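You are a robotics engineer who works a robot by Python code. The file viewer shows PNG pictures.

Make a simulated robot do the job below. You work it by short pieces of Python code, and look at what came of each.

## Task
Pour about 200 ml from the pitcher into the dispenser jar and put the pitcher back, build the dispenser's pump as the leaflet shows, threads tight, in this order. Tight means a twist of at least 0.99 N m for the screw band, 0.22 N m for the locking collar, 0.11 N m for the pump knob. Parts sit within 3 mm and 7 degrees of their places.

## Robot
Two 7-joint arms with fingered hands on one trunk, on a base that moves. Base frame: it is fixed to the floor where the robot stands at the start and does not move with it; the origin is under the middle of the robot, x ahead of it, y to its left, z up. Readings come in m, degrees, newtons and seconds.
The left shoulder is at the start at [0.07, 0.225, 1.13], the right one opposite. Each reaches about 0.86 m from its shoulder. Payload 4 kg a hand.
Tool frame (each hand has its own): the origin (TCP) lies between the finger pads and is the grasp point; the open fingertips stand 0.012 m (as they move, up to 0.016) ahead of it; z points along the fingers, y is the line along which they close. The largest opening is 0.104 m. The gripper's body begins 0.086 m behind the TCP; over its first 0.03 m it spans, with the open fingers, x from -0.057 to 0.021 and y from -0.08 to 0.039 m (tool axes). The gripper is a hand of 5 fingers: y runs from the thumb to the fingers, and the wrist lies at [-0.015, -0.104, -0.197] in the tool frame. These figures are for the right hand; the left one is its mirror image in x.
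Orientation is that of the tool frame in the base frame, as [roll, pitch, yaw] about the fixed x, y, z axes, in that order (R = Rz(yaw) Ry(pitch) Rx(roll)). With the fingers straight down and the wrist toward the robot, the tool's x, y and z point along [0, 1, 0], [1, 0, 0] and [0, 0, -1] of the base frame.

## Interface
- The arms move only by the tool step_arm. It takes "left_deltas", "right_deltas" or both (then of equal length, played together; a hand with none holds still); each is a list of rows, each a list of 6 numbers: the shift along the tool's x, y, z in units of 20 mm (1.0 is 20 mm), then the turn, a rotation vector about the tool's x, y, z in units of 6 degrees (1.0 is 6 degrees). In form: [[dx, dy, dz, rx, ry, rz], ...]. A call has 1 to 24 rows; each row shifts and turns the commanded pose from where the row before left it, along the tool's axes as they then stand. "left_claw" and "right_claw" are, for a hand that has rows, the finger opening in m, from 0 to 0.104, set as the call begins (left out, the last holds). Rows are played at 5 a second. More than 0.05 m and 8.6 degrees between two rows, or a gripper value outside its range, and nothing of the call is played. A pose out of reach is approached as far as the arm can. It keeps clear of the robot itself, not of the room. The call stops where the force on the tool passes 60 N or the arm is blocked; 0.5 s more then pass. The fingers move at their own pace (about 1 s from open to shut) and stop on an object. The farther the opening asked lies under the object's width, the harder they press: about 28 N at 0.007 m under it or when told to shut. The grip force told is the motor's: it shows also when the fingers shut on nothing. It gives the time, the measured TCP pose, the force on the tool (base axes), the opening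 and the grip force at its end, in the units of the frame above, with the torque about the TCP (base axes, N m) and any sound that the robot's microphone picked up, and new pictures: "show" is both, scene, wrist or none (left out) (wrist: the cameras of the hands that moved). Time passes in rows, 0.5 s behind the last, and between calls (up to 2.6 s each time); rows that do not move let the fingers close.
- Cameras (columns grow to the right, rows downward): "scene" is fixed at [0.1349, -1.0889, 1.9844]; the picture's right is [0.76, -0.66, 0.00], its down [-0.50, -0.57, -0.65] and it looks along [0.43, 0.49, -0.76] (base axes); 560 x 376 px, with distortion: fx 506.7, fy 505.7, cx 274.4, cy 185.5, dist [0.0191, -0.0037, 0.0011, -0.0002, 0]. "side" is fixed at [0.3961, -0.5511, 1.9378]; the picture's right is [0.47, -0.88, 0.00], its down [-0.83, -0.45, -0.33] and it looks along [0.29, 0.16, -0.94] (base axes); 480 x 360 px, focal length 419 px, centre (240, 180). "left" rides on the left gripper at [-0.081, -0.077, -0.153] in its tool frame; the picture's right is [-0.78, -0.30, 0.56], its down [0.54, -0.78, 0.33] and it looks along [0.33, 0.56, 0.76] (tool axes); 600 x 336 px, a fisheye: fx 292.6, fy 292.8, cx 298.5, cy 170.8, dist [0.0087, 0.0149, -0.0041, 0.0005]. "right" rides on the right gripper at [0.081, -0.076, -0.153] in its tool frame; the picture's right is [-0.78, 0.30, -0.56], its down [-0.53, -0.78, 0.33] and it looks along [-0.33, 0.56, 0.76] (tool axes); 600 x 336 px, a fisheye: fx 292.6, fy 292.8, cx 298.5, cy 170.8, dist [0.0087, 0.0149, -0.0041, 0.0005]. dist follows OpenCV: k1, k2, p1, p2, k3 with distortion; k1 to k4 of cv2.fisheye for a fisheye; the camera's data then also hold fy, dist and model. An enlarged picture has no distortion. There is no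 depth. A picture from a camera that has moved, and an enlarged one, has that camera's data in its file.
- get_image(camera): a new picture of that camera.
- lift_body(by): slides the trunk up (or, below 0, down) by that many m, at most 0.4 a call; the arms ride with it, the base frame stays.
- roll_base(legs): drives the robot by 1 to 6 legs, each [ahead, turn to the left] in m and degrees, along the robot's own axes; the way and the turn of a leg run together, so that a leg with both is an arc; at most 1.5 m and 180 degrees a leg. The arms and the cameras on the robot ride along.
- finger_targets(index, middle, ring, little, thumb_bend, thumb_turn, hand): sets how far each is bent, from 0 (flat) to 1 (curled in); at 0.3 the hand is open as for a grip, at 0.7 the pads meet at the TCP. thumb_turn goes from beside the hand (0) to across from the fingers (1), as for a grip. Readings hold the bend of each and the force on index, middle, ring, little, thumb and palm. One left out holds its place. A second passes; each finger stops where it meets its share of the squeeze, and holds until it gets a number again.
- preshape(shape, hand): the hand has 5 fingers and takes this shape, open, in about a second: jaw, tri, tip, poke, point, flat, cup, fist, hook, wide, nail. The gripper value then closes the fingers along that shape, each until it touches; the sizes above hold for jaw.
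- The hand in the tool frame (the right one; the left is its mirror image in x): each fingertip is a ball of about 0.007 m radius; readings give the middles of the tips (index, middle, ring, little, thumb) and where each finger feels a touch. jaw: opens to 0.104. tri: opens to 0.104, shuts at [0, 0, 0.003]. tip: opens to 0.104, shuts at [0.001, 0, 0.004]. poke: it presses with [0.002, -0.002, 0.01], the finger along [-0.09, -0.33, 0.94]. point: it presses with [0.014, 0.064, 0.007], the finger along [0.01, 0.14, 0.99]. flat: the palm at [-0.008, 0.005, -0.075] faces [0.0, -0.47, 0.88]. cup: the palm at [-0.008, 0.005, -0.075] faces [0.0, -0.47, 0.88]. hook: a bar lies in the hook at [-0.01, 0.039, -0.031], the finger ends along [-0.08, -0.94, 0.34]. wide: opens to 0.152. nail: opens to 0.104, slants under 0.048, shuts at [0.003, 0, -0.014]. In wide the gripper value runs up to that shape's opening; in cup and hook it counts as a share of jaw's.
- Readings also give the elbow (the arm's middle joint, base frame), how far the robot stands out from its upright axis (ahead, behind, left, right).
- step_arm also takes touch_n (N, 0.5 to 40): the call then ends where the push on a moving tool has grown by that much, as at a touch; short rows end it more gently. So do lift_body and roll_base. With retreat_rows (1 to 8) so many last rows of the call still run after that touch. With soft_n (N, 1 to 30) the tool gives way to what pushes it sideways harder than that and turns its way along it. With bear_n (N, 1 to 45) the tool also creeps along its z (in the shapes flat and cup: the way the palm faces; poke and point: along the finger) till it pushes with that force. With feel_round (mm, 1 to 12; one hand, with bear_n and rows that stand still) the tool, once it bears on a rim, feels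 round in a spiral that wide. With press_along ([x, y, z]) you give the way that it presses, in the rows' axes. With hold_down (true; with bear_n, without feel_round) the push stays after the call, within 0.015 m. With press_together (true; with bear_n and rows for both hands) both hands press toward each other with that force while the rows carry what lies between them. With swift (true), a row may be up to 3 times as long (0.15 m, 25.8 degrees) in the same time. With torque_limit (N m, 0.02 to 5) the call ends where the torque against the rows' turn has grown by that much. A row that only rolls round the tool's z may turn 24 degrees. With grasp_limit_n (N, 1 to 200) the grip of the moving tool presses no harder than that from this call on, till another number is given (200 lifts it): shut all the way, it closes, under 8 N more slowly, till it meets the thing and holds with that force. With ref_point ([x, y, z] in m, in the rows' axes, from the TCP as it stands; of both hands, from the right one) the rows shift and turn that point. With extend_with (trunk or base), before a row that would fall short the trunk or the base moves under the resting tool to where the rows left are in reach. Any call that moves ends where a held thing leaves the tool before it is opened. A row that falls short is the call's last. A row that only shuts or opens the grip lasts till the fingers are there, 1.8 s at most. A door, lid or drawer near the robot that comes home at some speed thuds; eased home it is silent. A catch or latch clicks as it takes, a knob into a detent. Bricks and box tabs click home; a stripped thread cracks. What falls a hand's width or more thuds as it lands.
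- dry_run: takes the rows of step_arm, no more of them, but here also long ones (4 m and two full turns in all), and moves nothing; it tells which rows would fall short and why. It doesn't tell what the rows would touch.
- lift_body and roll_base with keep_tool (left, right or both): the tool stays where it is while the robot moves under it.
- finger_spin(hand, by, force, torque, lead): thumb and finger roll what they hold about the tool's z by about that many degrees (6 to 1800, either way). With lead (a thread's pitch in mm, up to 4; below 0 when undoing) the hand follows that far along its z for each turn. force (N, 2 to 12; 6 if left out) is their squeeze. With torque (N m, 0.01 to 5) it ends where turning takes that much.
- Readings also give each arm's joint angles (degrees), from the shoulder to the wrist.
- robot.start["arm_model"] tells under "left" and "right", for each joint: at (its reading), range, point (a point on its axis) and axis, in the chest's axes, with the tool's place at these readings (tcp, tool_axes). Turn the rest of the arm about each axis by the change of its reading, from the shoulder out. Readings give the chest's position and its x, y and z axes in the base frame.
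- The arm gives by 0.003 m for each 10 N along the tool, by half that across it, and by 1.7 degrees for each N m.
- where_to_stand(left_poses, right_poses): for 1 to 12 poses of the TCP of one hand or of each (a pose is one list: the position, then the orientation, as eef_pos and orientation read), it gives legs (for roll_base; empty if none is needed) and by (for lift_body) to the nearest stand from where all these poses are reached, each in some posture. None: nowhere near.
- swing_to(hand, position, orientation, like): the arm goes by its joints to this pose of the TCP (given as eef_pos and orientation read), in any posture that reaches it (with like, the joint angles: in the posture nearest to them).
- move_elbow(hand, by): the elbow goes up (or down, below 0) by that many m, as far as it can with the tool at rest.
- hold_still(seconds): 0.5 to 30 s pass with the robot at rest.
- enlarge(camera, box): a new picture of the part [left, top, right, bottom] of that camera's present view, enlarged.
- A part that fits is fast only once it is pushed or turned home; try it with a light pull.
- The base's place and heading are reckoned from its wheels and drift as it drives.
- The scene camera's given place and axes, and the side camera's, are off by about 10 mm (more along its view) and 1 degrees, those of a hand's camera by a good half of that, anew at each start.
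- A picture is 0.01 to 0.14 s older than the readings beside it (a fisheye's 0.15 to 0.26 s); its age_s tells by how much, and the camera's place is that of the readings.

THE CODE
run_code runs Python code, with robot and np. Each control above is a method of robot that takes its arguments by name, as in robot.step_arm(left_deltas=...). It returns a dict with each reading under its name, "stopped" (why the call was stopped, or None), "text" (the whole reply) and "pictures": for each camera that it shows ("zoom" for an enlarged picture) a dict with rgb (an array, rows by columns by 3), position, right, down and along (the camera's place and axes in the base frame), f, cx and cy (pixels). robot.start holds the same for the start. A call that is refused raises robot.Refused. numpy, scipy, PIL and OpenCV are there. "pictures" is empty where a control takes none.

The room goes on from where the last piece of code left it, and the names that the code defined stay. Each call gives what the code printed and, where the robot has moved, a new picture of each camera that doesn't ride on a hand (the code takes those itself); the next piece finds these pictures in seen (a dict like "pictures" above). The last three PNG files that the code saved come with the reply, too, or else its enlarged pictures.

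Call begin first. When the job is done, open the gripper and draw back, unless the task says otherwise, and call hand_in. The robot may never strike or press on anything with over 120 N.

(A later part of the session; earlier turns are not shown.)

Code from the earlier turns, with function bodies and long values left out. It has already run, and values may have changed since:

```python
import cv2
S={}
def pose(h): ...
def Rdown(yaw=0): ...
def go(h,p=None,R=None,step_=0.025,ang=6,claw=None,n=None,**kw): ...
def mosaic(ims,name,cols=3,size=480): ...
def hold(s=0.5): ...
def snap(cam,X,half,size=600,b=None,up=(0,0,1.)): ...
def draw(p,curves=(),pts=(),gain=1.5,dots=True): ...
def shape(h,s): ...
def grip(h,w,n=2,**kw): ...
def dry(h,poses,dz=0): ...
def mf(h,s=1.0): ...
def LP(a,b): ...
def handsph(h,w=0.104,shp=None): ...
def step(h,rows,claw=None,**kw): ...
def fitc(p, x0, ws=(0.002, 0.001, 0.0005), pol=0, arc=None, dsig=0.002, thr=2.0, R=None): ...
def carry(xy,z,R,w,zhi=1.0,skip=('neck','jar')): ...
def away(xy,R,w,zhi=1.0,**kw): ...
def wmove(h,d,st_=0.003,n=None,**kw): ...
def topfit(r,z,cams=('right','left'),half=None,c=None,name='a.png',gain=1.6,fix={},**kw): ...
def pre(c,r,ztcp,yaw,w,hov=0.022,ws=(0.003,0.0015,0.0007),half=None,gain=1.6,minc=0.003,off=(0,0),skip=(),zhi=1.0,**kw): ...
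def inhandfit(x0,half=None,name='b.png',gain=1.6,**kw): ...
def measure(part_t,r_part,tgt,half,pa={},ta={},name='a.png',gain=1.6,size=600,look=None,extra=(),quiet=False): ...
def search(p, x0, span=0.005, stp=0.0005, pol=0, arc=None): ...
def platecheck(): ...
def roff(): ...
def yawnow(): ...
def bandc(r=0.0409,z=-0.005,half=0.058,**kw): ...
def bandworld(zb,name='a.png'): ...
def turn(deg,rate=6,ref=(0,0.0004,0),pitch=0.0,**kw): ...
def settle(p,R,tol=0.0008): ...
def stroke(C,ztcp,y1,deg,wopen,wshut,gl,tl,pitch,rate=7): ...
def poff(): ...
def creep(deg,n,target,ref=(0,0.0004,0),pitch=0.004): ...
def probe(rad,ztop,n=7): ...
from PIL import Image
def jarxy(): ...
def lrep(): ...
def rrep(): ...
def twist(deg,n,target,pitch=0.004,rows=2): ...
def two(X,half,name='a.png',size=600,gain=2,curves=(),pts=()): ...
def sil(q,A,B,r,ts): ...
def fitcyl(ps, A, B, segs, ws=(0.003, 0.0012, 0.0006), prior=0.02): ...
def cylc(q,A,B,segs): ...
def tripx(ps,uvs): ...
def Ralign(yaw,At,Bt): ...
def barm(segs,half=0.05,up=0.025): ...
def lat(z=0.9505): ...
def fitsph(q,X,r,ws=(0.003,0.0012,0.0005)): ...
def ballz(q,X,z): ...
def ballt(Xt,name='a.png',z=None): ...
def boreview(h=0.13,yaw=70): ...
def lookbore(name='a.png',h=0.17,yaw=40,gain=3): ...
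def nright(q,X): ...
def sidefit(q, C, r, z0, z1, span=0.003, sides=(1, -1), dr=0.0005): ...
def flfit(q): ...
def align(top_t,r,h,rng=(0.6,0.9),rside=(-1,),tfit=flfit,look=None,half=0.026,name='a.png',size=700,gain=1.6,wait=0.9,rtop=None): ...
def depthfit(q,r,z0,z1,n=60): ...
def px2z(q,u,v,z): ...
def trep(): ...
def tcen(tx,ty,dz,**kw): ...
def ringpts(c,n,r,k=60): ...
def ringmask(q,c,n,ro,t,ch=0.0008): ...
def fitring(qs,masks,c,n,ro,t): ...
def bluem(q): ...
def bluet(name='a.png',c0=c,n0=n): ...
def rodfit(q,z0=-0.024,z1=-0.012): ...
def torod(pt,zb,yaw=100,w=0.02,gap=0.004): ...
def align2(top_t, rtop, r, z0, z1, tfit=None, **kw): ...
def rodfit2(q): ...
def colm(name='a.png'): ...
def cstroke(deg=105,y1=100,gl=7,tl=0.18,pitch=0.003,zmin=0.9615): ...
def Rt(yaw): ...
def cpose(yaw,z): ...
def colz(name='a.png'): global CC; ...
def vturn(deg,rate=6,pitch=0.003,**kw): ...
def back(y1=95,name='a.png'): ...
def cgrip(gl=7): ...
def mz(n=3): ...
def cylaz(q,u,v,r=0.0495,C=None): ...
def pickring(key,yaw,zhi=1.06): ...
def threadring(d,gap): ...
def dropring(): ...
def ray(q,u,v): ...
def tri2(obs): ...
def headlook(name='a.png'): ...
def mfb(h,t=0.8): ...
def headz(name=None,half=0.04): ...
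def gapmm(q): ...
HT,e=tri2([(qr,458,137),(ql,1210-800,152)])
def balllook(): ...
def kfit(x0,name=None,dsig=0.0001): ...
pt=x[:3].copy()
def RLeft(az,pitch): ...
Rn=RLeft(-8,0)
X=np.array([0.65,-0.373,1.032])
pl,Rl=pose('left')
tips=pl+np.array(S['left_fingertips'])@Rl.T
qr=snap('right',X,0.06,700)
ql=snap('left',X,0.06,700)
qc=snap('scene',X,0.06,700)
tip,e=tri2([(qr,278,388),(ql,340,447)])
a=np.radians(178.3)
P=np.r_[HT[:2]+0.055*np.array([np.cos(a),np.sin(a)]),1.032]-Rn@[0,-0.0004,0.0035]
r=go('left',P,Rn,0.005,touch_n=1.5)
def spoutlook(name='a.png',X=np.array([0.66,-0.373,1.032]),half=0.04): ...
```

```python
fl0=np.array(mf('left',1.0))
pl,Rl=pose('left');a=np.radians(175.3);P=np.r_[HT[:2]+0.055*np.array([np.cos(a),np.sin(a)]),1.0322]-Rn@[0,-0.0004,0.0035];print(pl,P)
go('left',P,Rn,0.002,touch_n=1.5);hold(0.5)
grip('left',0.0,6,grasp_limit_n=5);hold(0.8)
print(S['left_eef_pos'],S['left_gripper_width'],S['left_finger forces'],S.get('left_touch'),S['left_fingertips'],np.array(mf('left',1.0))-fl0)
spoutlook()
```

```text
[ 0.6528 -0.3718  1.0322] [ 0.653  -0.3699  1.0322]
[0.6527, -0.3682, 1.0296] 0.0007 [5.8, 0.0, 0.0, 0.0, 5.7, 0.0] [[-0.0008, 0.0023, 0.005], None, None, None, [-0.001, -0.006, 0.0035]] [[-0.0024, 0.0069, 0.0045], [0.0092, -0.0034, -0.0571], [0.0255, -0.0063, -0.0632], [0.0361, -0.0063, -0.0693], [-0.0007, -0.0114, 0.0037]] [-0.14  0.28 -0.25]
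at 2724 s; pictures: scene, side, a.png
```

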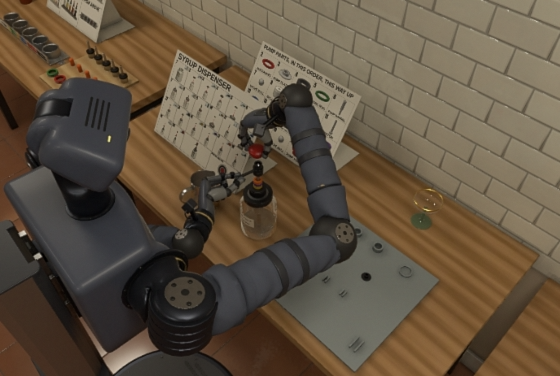

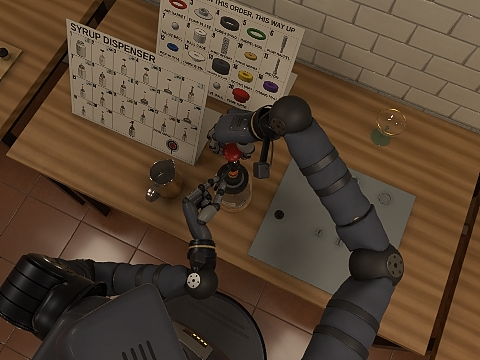

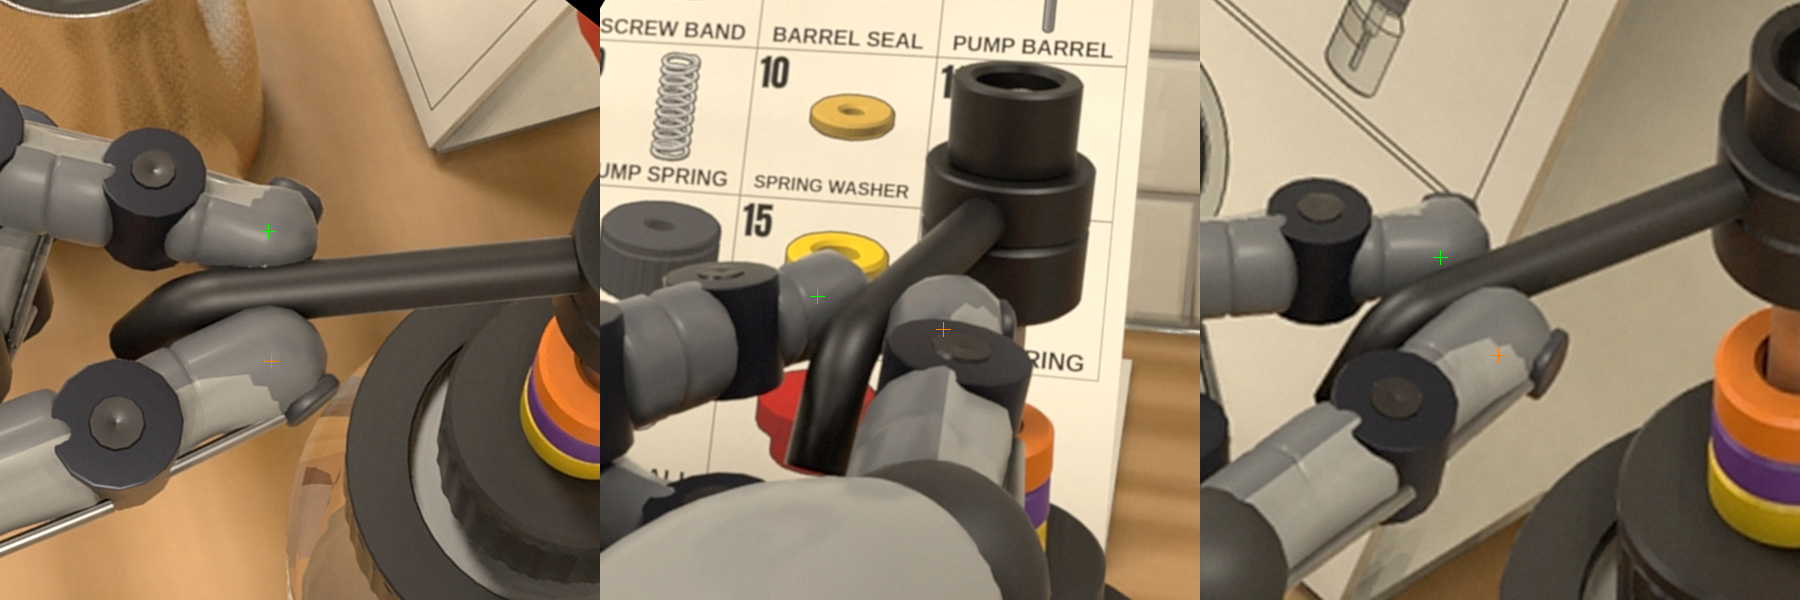

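```python
R=Rdown(100);xy=np.array([0.7118,-0.3765])-(R@np.r_[pt[:2],0])[:2]
go('right',np.r_[xy,1.0745],R,0.004,touch_n=1.5);hold(0.9)
def knoblook(name='a.png',zb=None):
    p,R=pose('right');B=p+R@np.r_[pt[:2],0.0197];look=np.r_[HT[:2],1.052];rows=[];ims=[]
    for cam in ('left','scene','right'):
        q=snap(cam,look,0.032,600);cvs=[]
        if cam!='right':
            C,r2,cv2_=sidefit(q,np.array([0.7118,-0.3765,0]),0.0104,1.038,1.046,dr=0.0002)
            if cam=='left': c,rr,cv1=sidefit(q,B,0.0146,B[2]+0.001,B[2]+0.005,dr=0.0003)
            else: c,rr,cv1=sidefit(q,B,0.0208,B[2]+0.012,B[2]+0.019,dr=0.0003)
            n=nright(q,HT)[:2];rows.append((n,(c-C)@n));print(cam,round(rows[-1][1]*1e3,2),C,r2,rr);cvs=[cv1,cv2_]
        ims.append(draw(q,cvs,gain=1.7))
    d=np.linalg.solve([k[0] for k in rows],[k[1] for k in rows]);print('off',d*1e3,'kin',B);mosaic(ims,name,3,600);return d
d=knoblook()
```

```text
left -2.09 [ 0.712  -0.3777] 0.01045 0.0149
scene -0.13 [ 0.7116 -0.3764] 0.0106 0.02105
off [1.8274 2.5014] kin [ 0.7124 -0.375   1.0549]
at 2727 s; pictures: scene, side, a.png
```

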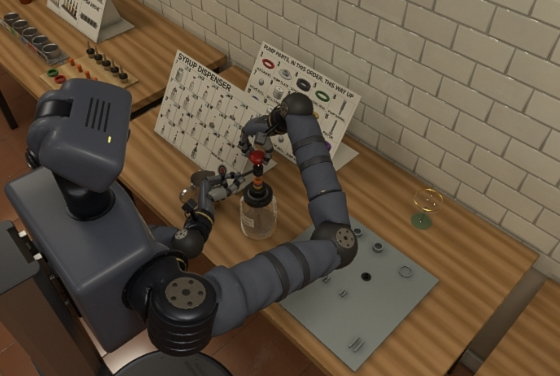

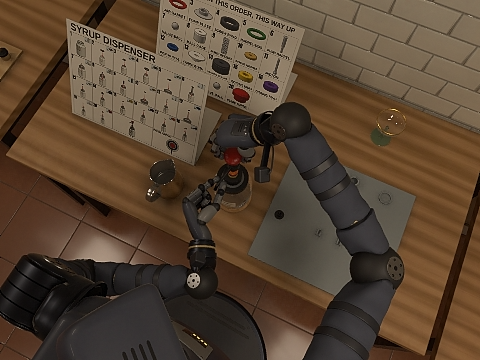

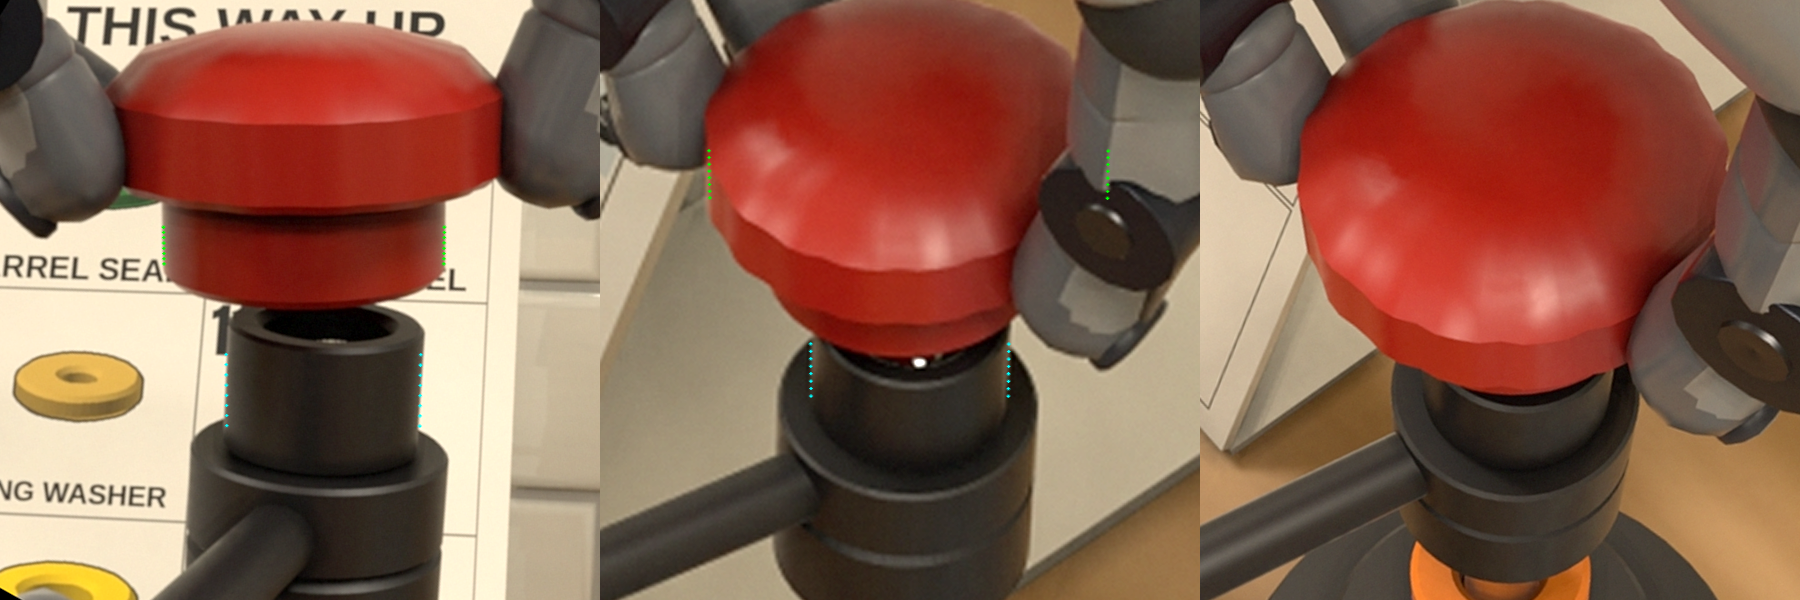

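```python
grip('left',0.012,4);hold(0.8);print(S['left_eef_pos'],S['left_finger forces'],S['left_fingertips'])
d=knoblook();spoutlook('b.png')
```

```text
[0.6527, -0.3682, 1.0296] [0.0, 0.0, 0.0, 0.1, 0.0, 0.0] [[-0.0001, 0.0132, 0.0045], [0.0081, -0.0041, -0.0474], [0.025, -0.0067, -0.0548], [0.0364, -0.0076, -0.0625], [-0.0003, -0.0137, 0.0026]]
left 1.89 [ 0.7113 -0.3738] 0.010499999999999999 0.0149
scene 2.48 [ 0.7096 -0.3747] 0.0103 0.020999999999999998
off [ 1.9459 -1.5377] kin [ 0.7123 -0.3749  1.0548]
at 2730 s; pictures: scene, side, a.png, b.png
```

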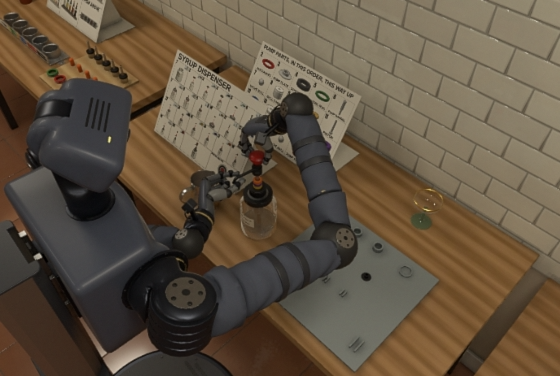

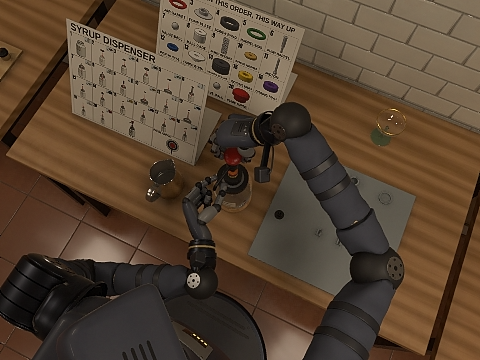

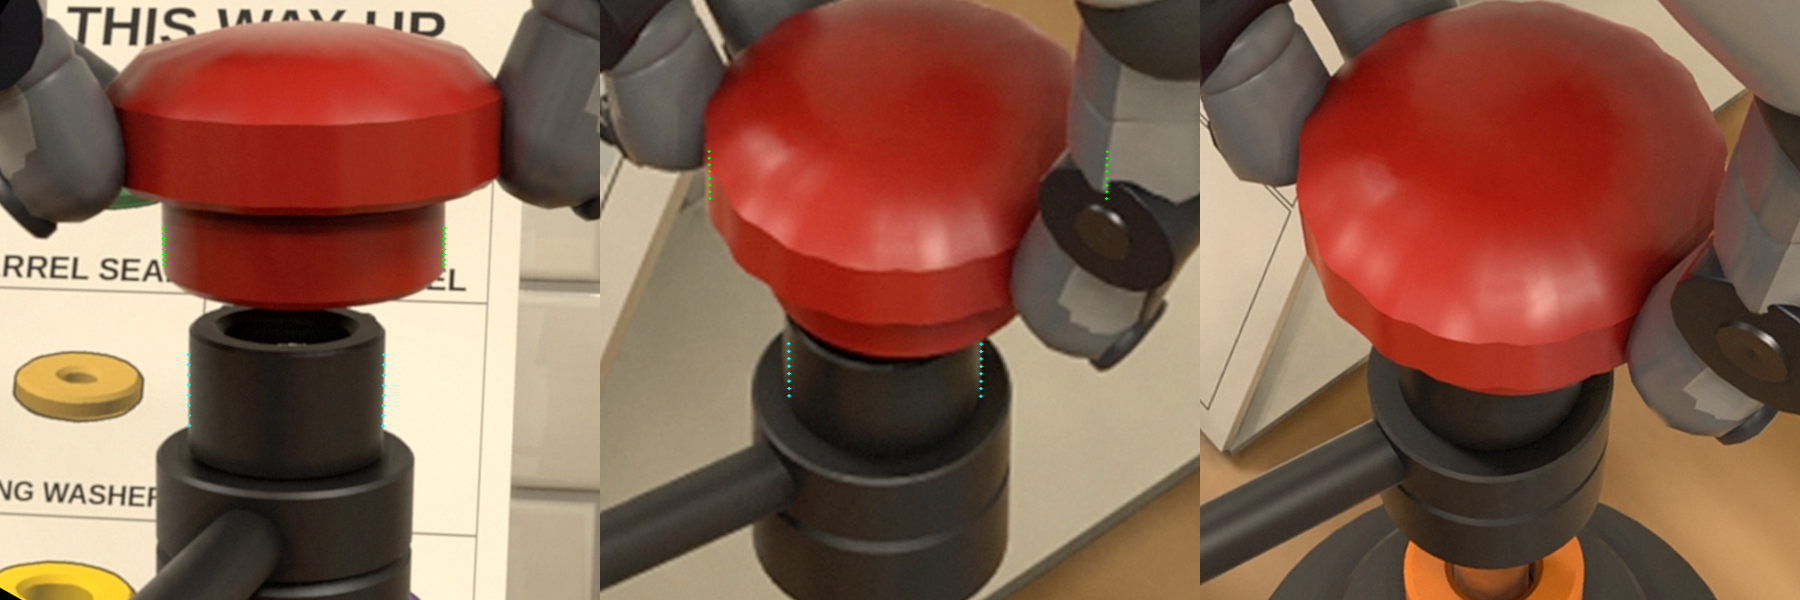

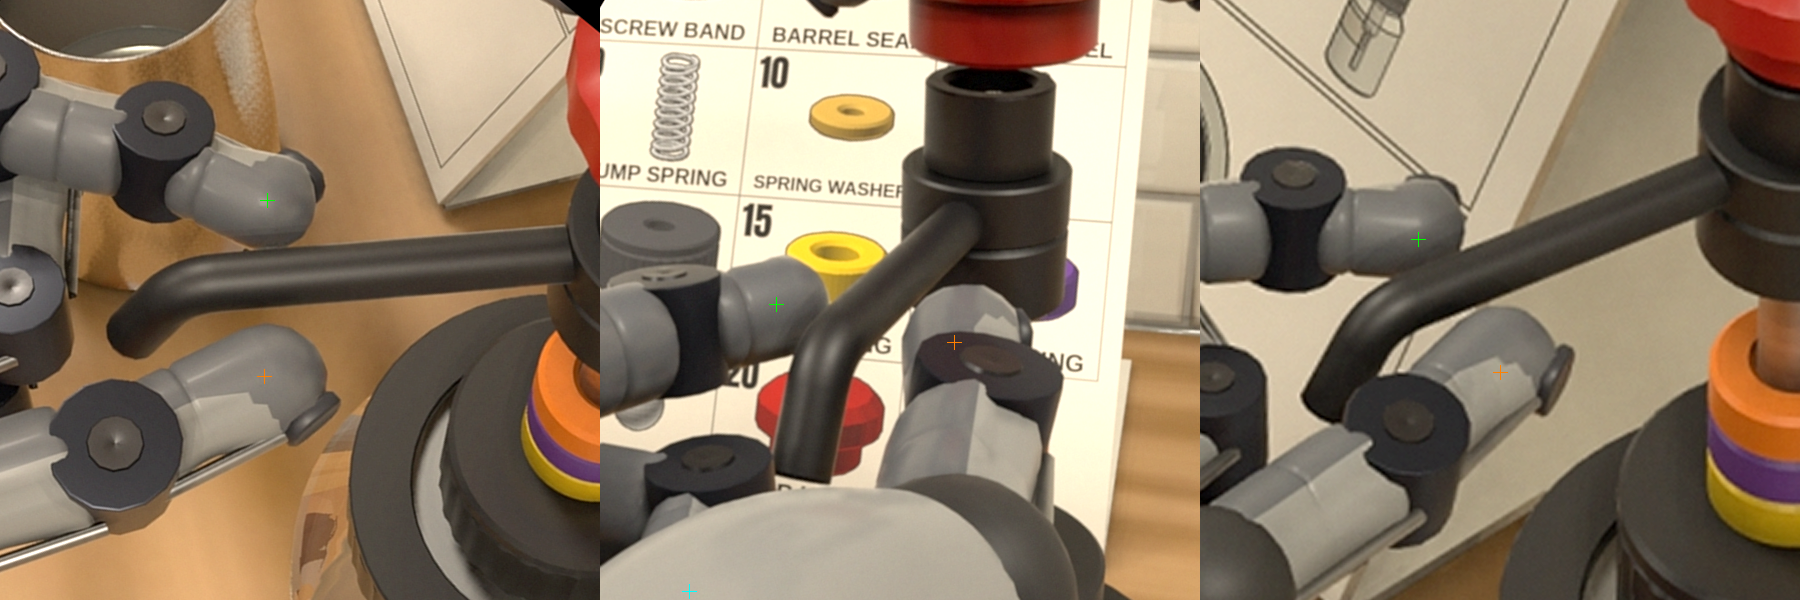

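```python
wmove('right',[-d[0]*0.9,-d[1]*0.9,-0.002],0.002,touch_n=1.5);hold(0.9);d=knoblook()
```

```text
left 0.39 [ 0.7113 -0.3739] 0.010499999999999999 0.0149
scene 0.03 [ 0.7096 -0.3747] 0.0103 0.0211
off [-0.3392 -0.471 ] kin [ 0.7103 -0.375   1.0531]
at 2731 s; pictures: scene, side, a.png
```

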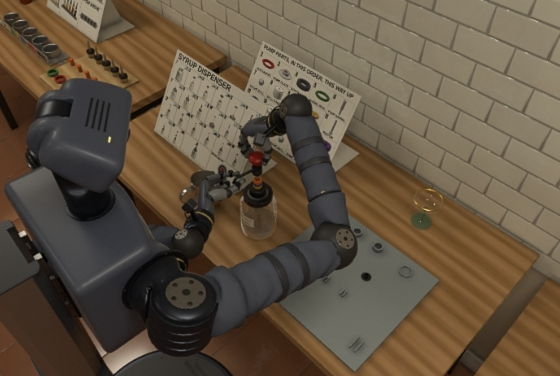

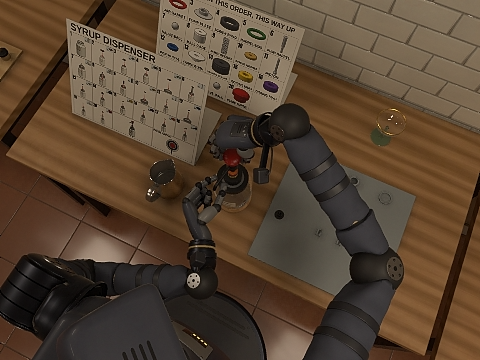

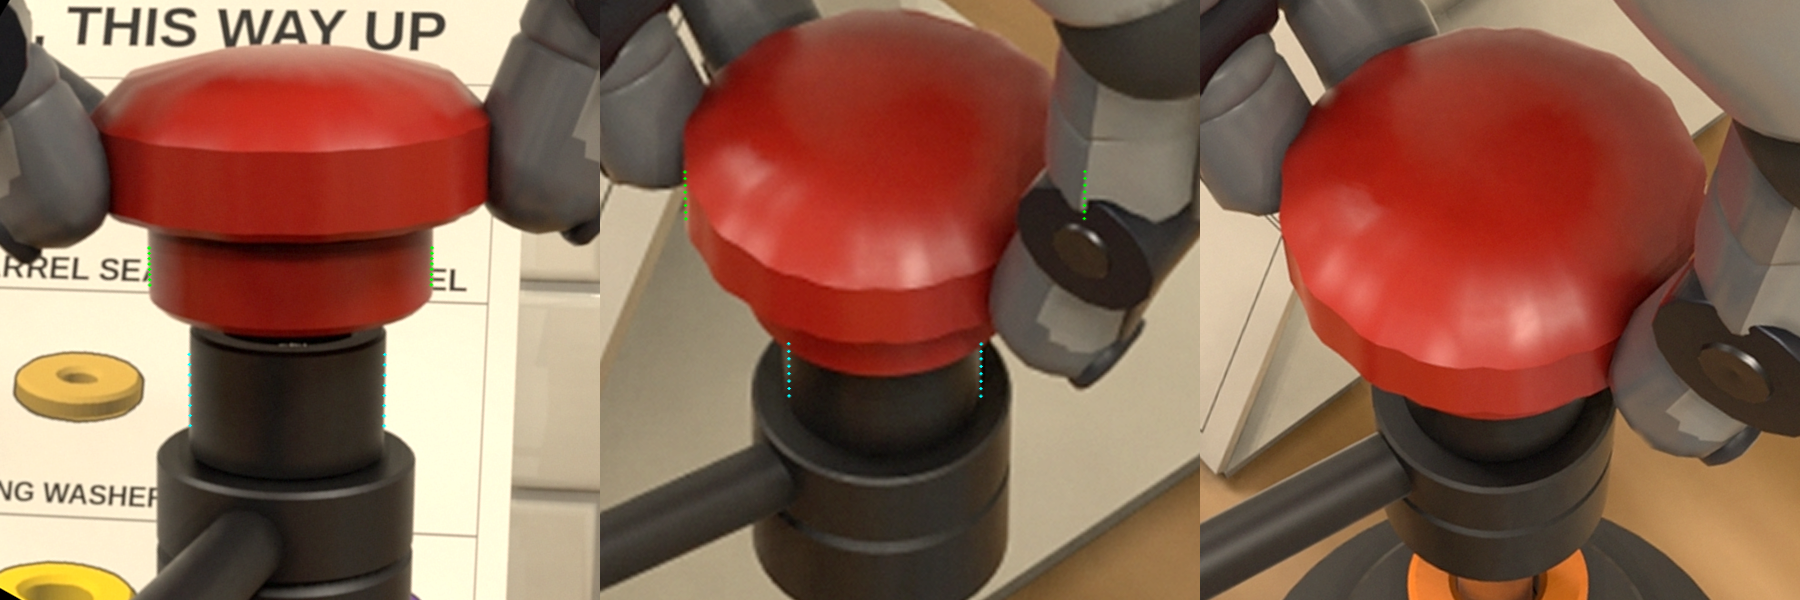

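```python
f0=np.array(mf('right',1.0));p0,R0=pose('right');pK=p0+[0.0002,0.0003,0]
for i in range(8):
    p,R=pose('right');r=go('right',np.r_[pK[:2],p[2]-0.002],R0,0.001,touch_n=2.5);h=[l for l in r['text'].split('\n') if 'hear' in l.lower()];f=np.array(mf('right',0.7))-f0;print(i,r['stopped'],((pose('right')[0]-p0)*1e3).round(1),f.round(2),S['right_finger forces'],h)
    if f[2]>1.8 or np.linalg.norm(f[:2])>1.5: break
def kview(name='a.png'):
    ps=[snap(c,np.r_[HT[:2],1.045],0.036,600) for c in ('left','scene','right')];mosaic([draw(q,[],gain=1.7) for q in ps],name,3,600);globals()['LAST']=ps
kview()
```

```text
0 None [-0.5  0.6 -3.4] [-0.08 -0.09 -0.57] [3.1, 3.4, 0.0, 0.0, 6.2, 0.1] []
1 None [ 0.3  0.6 -3.8] [-0.41 -0.7  -0.58] [3.9, 3.0, 0.0, 0.0, 6.4, 0.1] []
2 None [ 1.5  0.5 -6.4] [-0.06 -0.35 -0.56] [3.9, 3.0, 0.0, 0.0, 6.6, 0.0] []
3 None [ 0.3  1.1 -8.3] [-0.03 -0.09 -0.04] [4.1, 3.2, 0.0, 0.0, 6.5, 0.0] []
STOP: stopped in row 3 (right hand): the force on the tool changed by as much as was asked
4 stopped in row 3 (right hand): the force on the tool changed by as much as was asked; the commanded pose now lies on the row's line, as far along as the tool got [-0.2  0.8 -8.5] [-0.24 -0.19  1.09] [3.2, 3.8, 0.0, 0.1, 6.2, 0.1] []
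STOP: stopped in row 3 (right hand): the force on the tool changed by as much as was asked
5 stopped in row 3 (right hand): the force on the tool changed by as much as was asked; the commanded pose now lies on the row's line, as far along as the tool got [ 0.2  0.8 -8.6] [0.2  0.15 1.14] [3.5, 3.7, 0.0, 0.0, 6.5, 0.0] []
STOP: stopped in row 3 (right hand): the force on the tool changed by as much as was asked
6 stopped in row 3 (right hand): the force on the tool changed by as much as was asked; the commanded pose now lies on the row's line, as far along as the tool got [-0.3  0.6 -9.2] [ 0.08 -0.1   1.24] [3.3, 3.7, 0.0, 0.1, 6.2, 0.0] []
STOP: stopped in row 3 (right hand): the force on the tool changed by as much as was asked
7 stopped in row 3 (right hand): the force on the tool changed by as much as was asked; the commanded pose now lies on the row's line, as far along as the tool got [ 0.1  0.6 -9.3] [-0.11 -0.39  1.22] [3.3, 3.7, 0.0, 0.0, 6.2, 0.0] []
at 2747 s; pictures: scene, side, a.png
```

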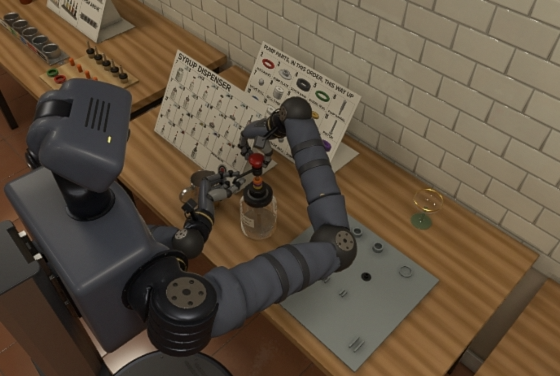

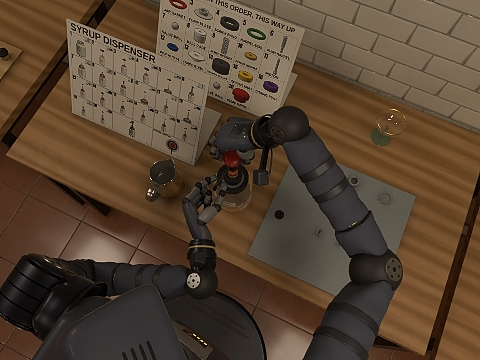

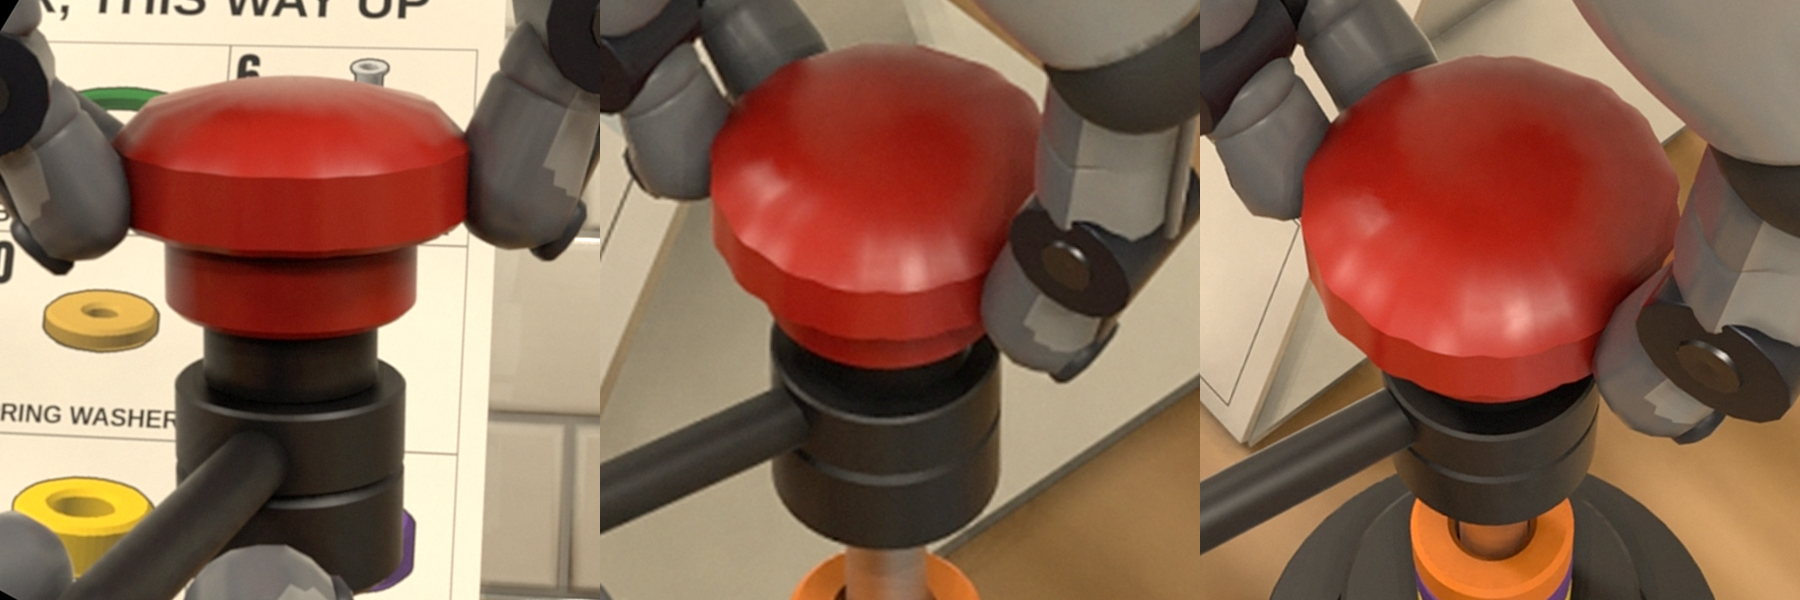

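```python
p,R=pose('right');ax=p+R@np.r_[pt[:2],0];KAX=ax.copy();print(KAX)
print(dry('right',[(ax-Rdown(y)@np.r_[pt[:2],0],Rdown(y)) for y in (75,50,25,0,-10)])[:300])
r=turn(45,5,ref=(pt[0],pt[1],0),bear_n=2,torque_limit=0.12);hold(0.8);print(S['left_finger forces'],S['left_wrist_force']);kview('a.png')
if not r['stopped']:
    r=turn(45,5,ref=(pt[0],pt[1],0),bear_n=2,torque_limit=0.12);hold(0.8);print(S['left_finger forces'],S['left_wrist_force']);kview('b.png')
```

```text
[ 0.7104 -0.3744  1.0636]
every row is in reach
right fingertips at the last pose, as now bent (base frame): [[0.735, -0.37, 1.061], [0.732, -0.387, 1.061], [0.702, -0.398, 1.13], [0.699, -0.409, 1.135], [0.684, -0.369, 1.062]]
turned 44.6 sank -1.0 [0.7095, -0.3747, 1.0646] F [0.7, 0.5, 1.3] M [0.04, -0.03, 0.03] LM [-0.01, -0.03, 0.04] ff [3.3, 3.7, 0.1, 0.0, 6.0, 0.0]
[0.5, 0.1, 0.0, 0.0, 0.0, 0.0] [-0.4, 0.3, 0.0]
turned 45.5 sank 0.2 [0.7098, -0.3744, 1.0648] F [1.8, 0.1, 1.9] M [0.0, -0.03, 0.01] LM [0.02, 0.01, 0.01] ff [3.0, 3.6, 0.0, 0.0, 6.0, 0.0]
[0.2, 0.1, 0.1, 0.0, 0.0, 0.1] [-0.5, -0.2, 0.0]
at 2755 s; pictures: scene, side, a.png, b.png
```

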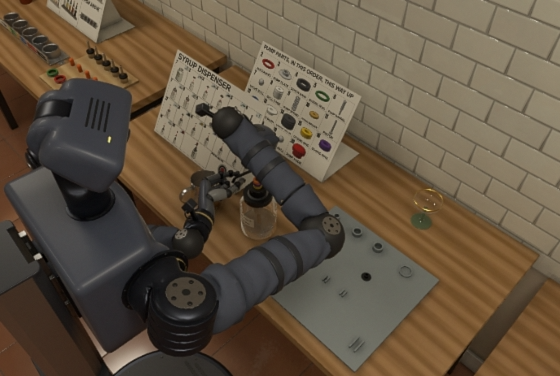

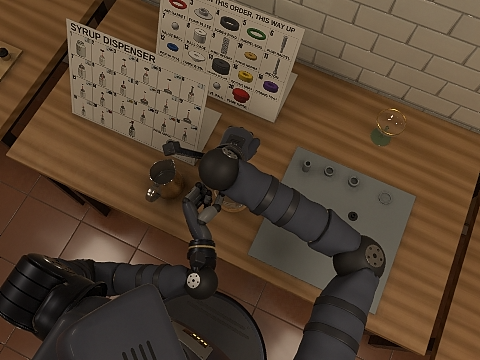

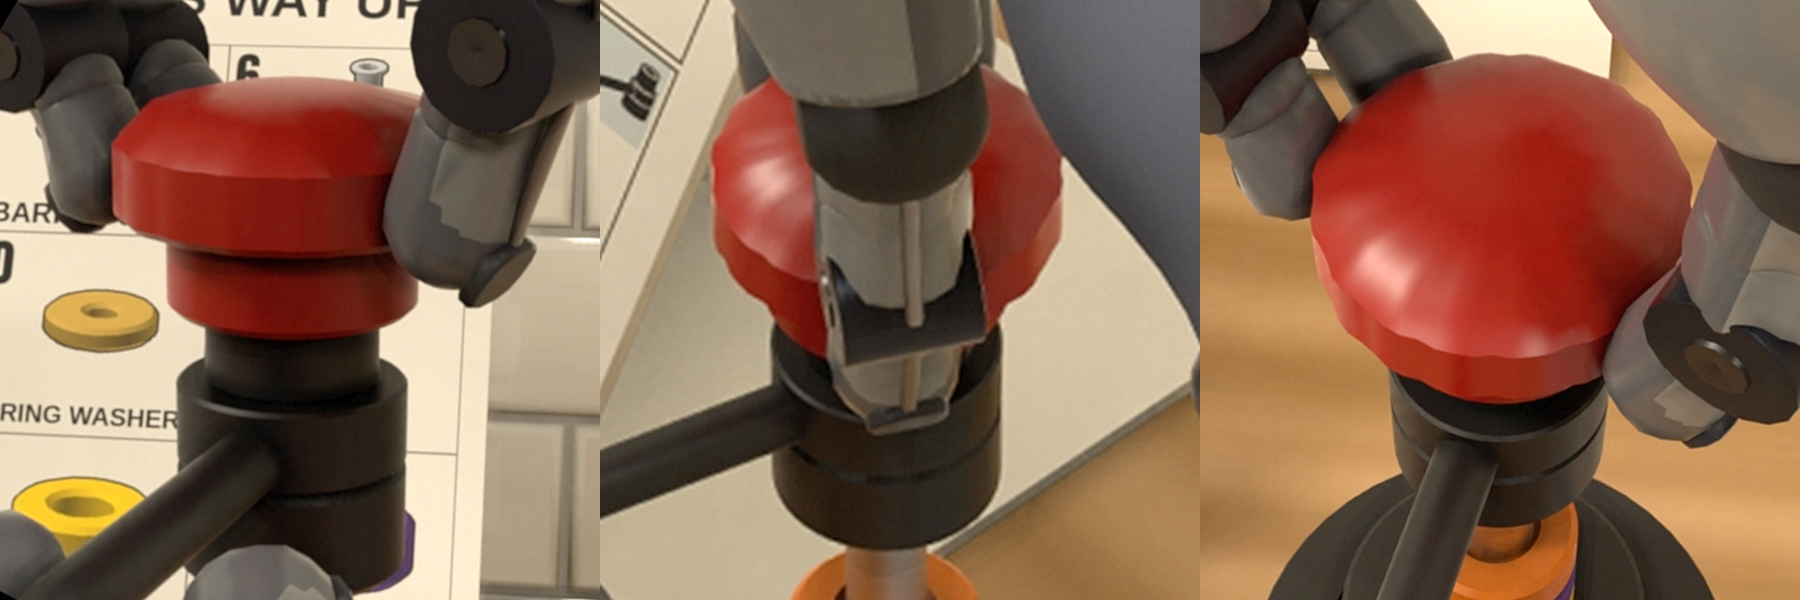

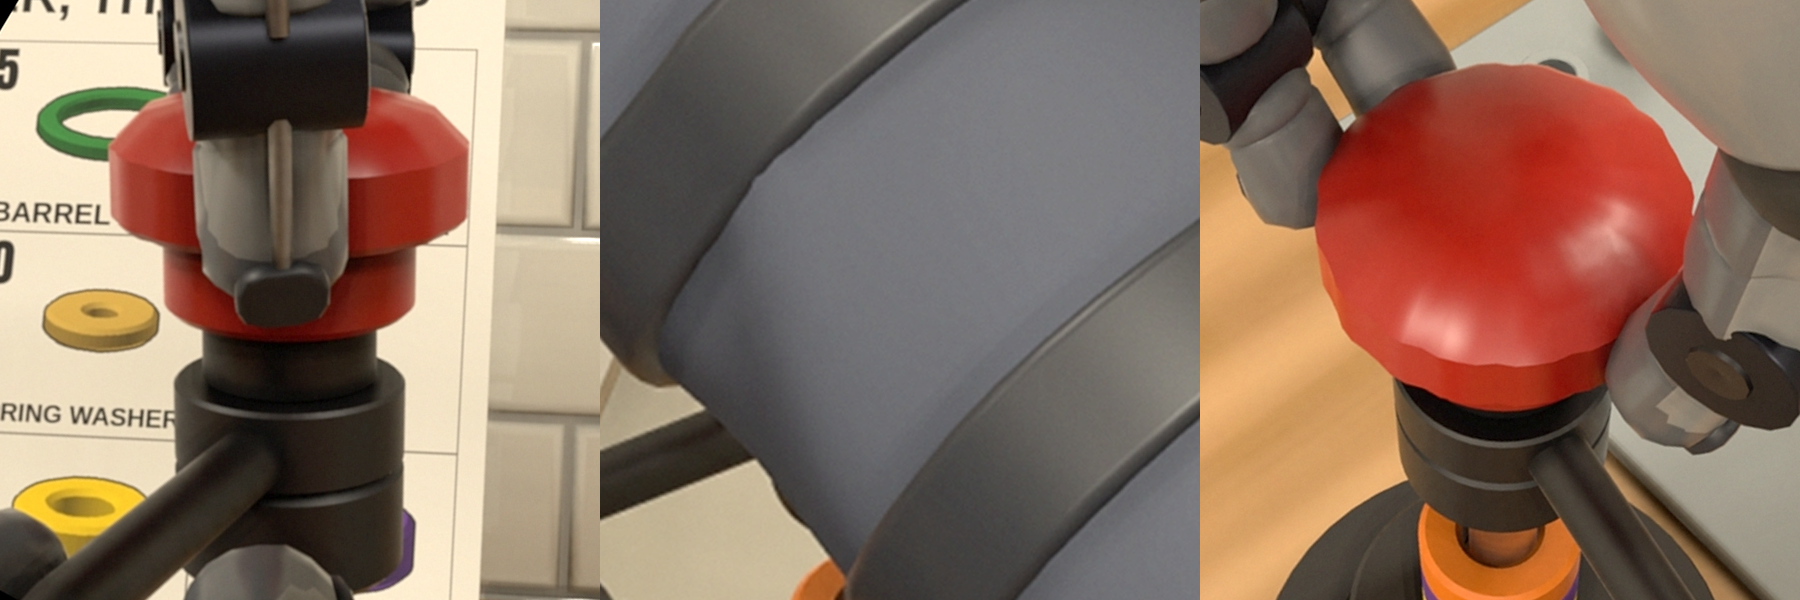

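```python
def kgap():
    q=snap('left',np.r_[HT[:2],1.045],0.036,720);im=cv2.GaussianBlur(q['rgb'].astype(np.float32),(0,0),1.0)
    red=(im[...,0]>1.8*im[...,1])&(im[...,0]>18);c=red[250:560,335:375].mean(1);yb=250+np.where(c>0.5)[0].max()
    lum=im.mean(2)[:,390:420].mean(1);ys=465+np.argmax(lum[465:520]-0.5*(lum[459:514]+lum[471:526]))
    return q,int(yb),int(ys)
KT=90;KZ=1.0640
def kback(z,yaw=100):
    grip('right',0.052,3);R=Rdown(yaw);p,R0=pose('right')
    go('right',np.r_[KAX[:2],z]-R@np.r_[pt[:2],0],R,0.01,ang=8);hold(0.6)
def kstroke(z,deg=95,tl=0.1,g=7,bear=2):
    global KT
    kback(z);q,yb,ys=kgap();print('KT',round(KT),'stem bottom',yb,'shoulder',ys,'gap mm',(ys-yb)/10,'tcp',S['right_eef_pos'])
    grip('right',0.0,4,grasp_limit_n=g);print('  touch',[None if t is None else round(t[2]*1e3,1) for t in S.get('right_touch',[])])
    y0=yawnow();r=turn(deg,6,ref=(pt[0],pt[1],0),bear_n=bear,torque_limit=tl);KT+=y0-yawnow();print('  left',S['left_finger forces'][0],[l for l in r['text'].split('\n') if 'hear' in l.lower()]);return q,r
ims=[]
for i in range(3):
    q,r=kstroke(KZ);ims.append(draw(q,[],gain=1.7))
    if r['stopped']: break
mosaic(ims,'a.png',3,600)
```

```text
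KT 90 stem bottom 411 shoulder 497 gap mm 8.6 tcp [0.7106, -0.3721, 1.0621]
  touch [3.8, 4.1, None, None, 3.6]
turned 95.2 sank 1.1 [0.711, -0.3727, 1.0609] F [0.2, -0.7, 0.7] M [-0.05, 0.0, 0.04] LM [0.0, 0.02, 0.01] ff [3.5, 3.6, 0.0, 0.1, 6.8, 0.0]
  left 0.5 []
KT 185 stem bottom 415 shoulder 496 gap mm 8.1 tcp [0.7078, -0.3735, 1.0645]
  touch [4.6, 4.1, None, None, 2.5]
turned 95.1 sank -0.3 [0.7104, -0.3723, 1.0645] F [0.5, 0.1, 2.9] M [0.01, -0.08, 0.02] LM [0.03, 0.0, 0.01] ff [3.9, 3.2, 0.0, 0.0, 6.4, 0.0]
  left 0.6 []
KT 280 stem bottom 419 shoulder 494 gap mm 7.5 tcp [0.7096, -0.374, 1.0627]
  touch [4.5, 4.0, None, None, 3.7]
turned 94.9 sank 0.9 [0.711, -0.3729, 1.0616] F [-0.2, 0.5, 3.0] M [0.01, -0.01, 0.0] LM [0.01, 0.0, 0.0] ff [2.7, 4.2, 0.1, 0.0, 6.6, 0.1]
  left 0.3 []
at 2788 s; pictures: scene, side, a.png
```

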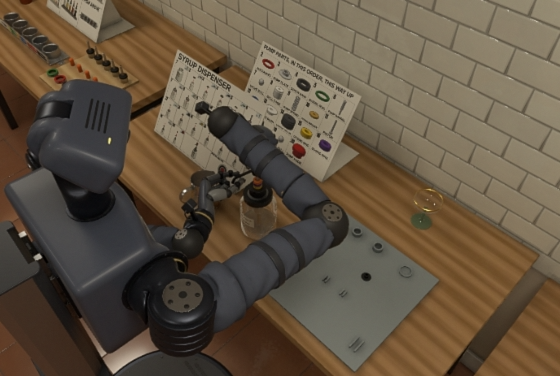

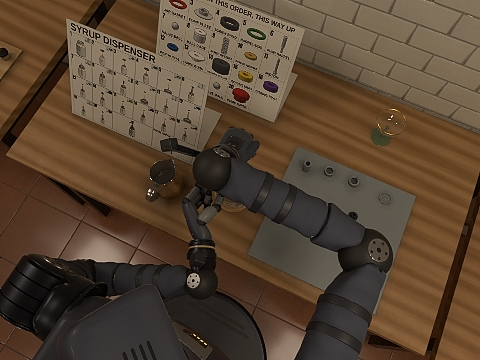

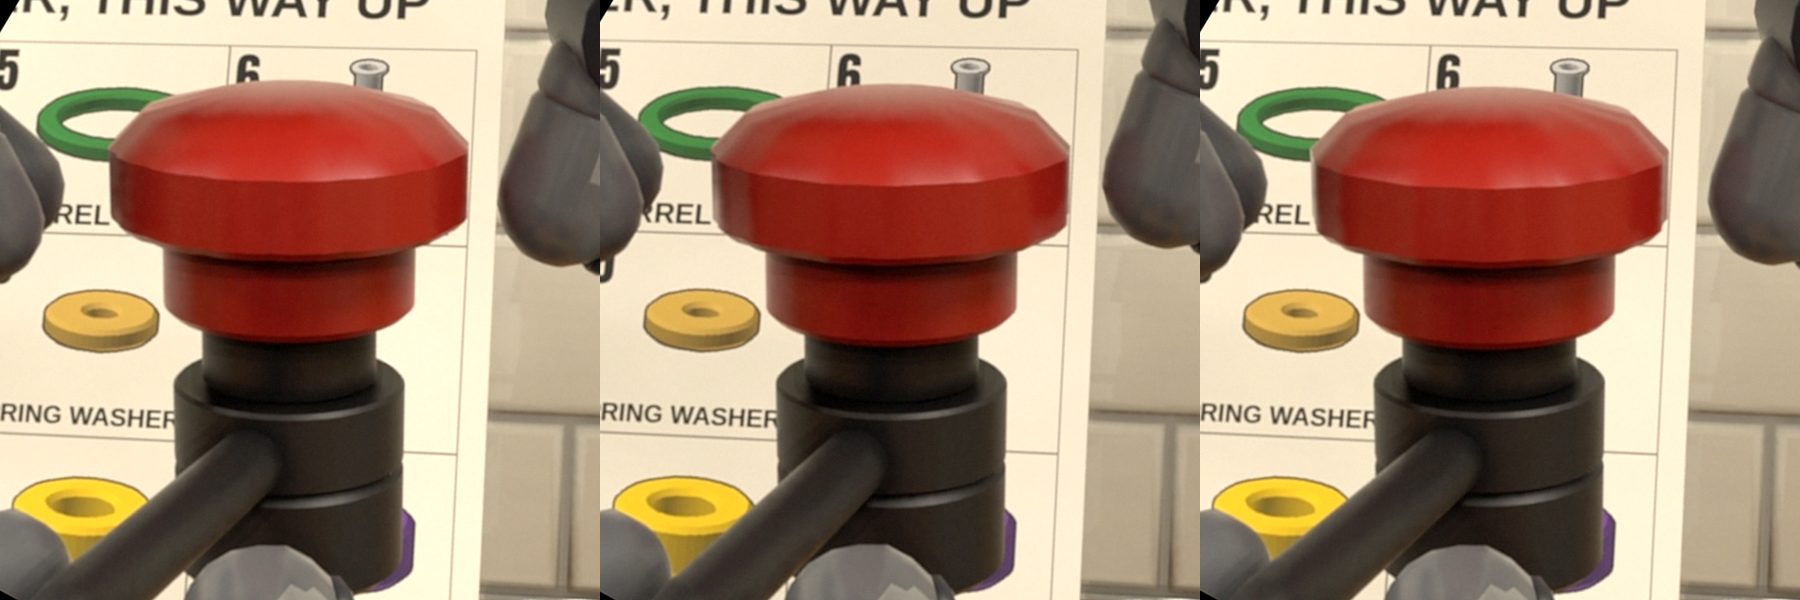

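```python
def kstroke(deg=95,tl=0.09,g=4,rate=6):
    global KT,KG
    kback(1.0635-(8.6-KG+0.5)*1e-3);q,yb,ys=kgap();KG=(496-yb)/10;print('KT',round(KT),'stem bottom',yb,'shoulder',ys,'gap mm',(ys-yb)/10,'tcp',S['right_eef_pos'])
    grip('right',0.0,4,grasp_limit_n=g);print('  touch',[None if t is None else round(t[2]*1e3,1) for t in S.get('right_touch',[])])
    y0=yawnow();r=turn(deg,rate,ref=(pt[0],pt[1],0),pitch=0.0017,torque_limit=tl);KT+=y0-yawnow();print('  left',S['left_finger forces'][0],[l for l in r['text'].split('\n') if 'hear' in l.lower()]);return q,r
KG=7.6;ims=[]
for i in range(6):
    q,r=kstroke();ims.append(draw(q,[],gain=1.7))
    if r['stopped'] or S['left_finger forces'][0]>1.3: break
mosaic(ims,'a.png',3,500)
```

```text
KT 375 stem bottom 424 shoulder 495 gap mm 7.1 tcp [0.7092, -0.374, 1.064]
  touch [3.6, 4.2, None, None, 2.6]
turned 95.1 sank -0.6 [0.7113, -0.3731, 1.0646] F [-0.2, -1.2, 0.6] M [0.01, 0.01, 0.02] LM [0.0, 0.01, -0.02] ff [1.3, 2.2, 0.0, 0.1, 3.6, 0.1]
  left 0.6 []
KT 470 stem bottom 429 shoulder 494 gap mm 6.5 tcp [0.709, -0.3748, 1.0595]
  touch [3.6, 3.5, None, None, 3.3]
turned 95.0 sank -1.1 [0.7096, -0.3729, 1.0607] F [-0.6, -1.0, 0.9] M [-0.01, 0.01, 0.01] LM [0.01, 0.01, 0.03] ff [1.6, 2.3, 0.1, 0.0, 3.6, 0.0]
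  left 0.4 []
KT 565 stem bottom 436 shoulder 496 gap mm 6.0 tcp [0.7098, -0.3739, 1.0611]
  touch [3.9, 4.0, None, None, 2.9]
turned 95.2 sank 0.4 [0.7113, -0.3727, 1.0607] F [0.6, -0.7, 0.2] M [-0.01, 0.0, 0.02] LM [-0.01, -0.02, -0.01] ff [2.1, 2.2, 0.0, 0.0, 4.1, 0.1]
  left 0.5 []
KT 661 stem bottom 441 shoulder 496 gap mm 5.5 tcp [0.7089, -0.3743, 1.0602]
  touch [4.1, 4.0, None, None, 3.0]
turned 95.1 sank 0.0 [0.7097, -0.3738, 1.0603] F [0.0, -0.9, 0.1] M [-0.01, -0.01, 0.0] LM [0.01, 0.0, 0.0] ff [2.3, 2.2, 0.0, 0.1, 4.1, 0.0]
  left 0.4 []
KT 756 stem bottom 446 shoulder 495 gap mm 4.9 tcp [0.7094, -0.374, 1.0589]
  touch [3.5, 3.5, None, None, 2.5]
turned 95.2 sank -1.4 [0.711, -0.3726, 1.06] F [0.0, 1.4, -0.4] M [0.02, 0.01, 0.04] LM [-0.02, 0.0, -0.02] ff [2.0, 2.2, 0.0, 0.1, 4.3, 0.0]
  left 0.3 []
KT 851 stem bottom 443 shoulder 488 gap mm 4.5 tcp [0.7101, -0.3744, 1.0592]
  touch [3.5, 4.1, None, None, 2.7]
turned 95.3 sank -0.4 [0.7114, -0.3744, 1.0594] F [0.2, -0.5, -0.4] M [-0.02, -0.01, -0.01] LM [0.01, -0.02, -0.03] ff [2.3, 2.1, 0.1, 0.0, 4.2, 0.0]
  left 0.5 []
at 2857 s; pictures: scene, side, a.png
```

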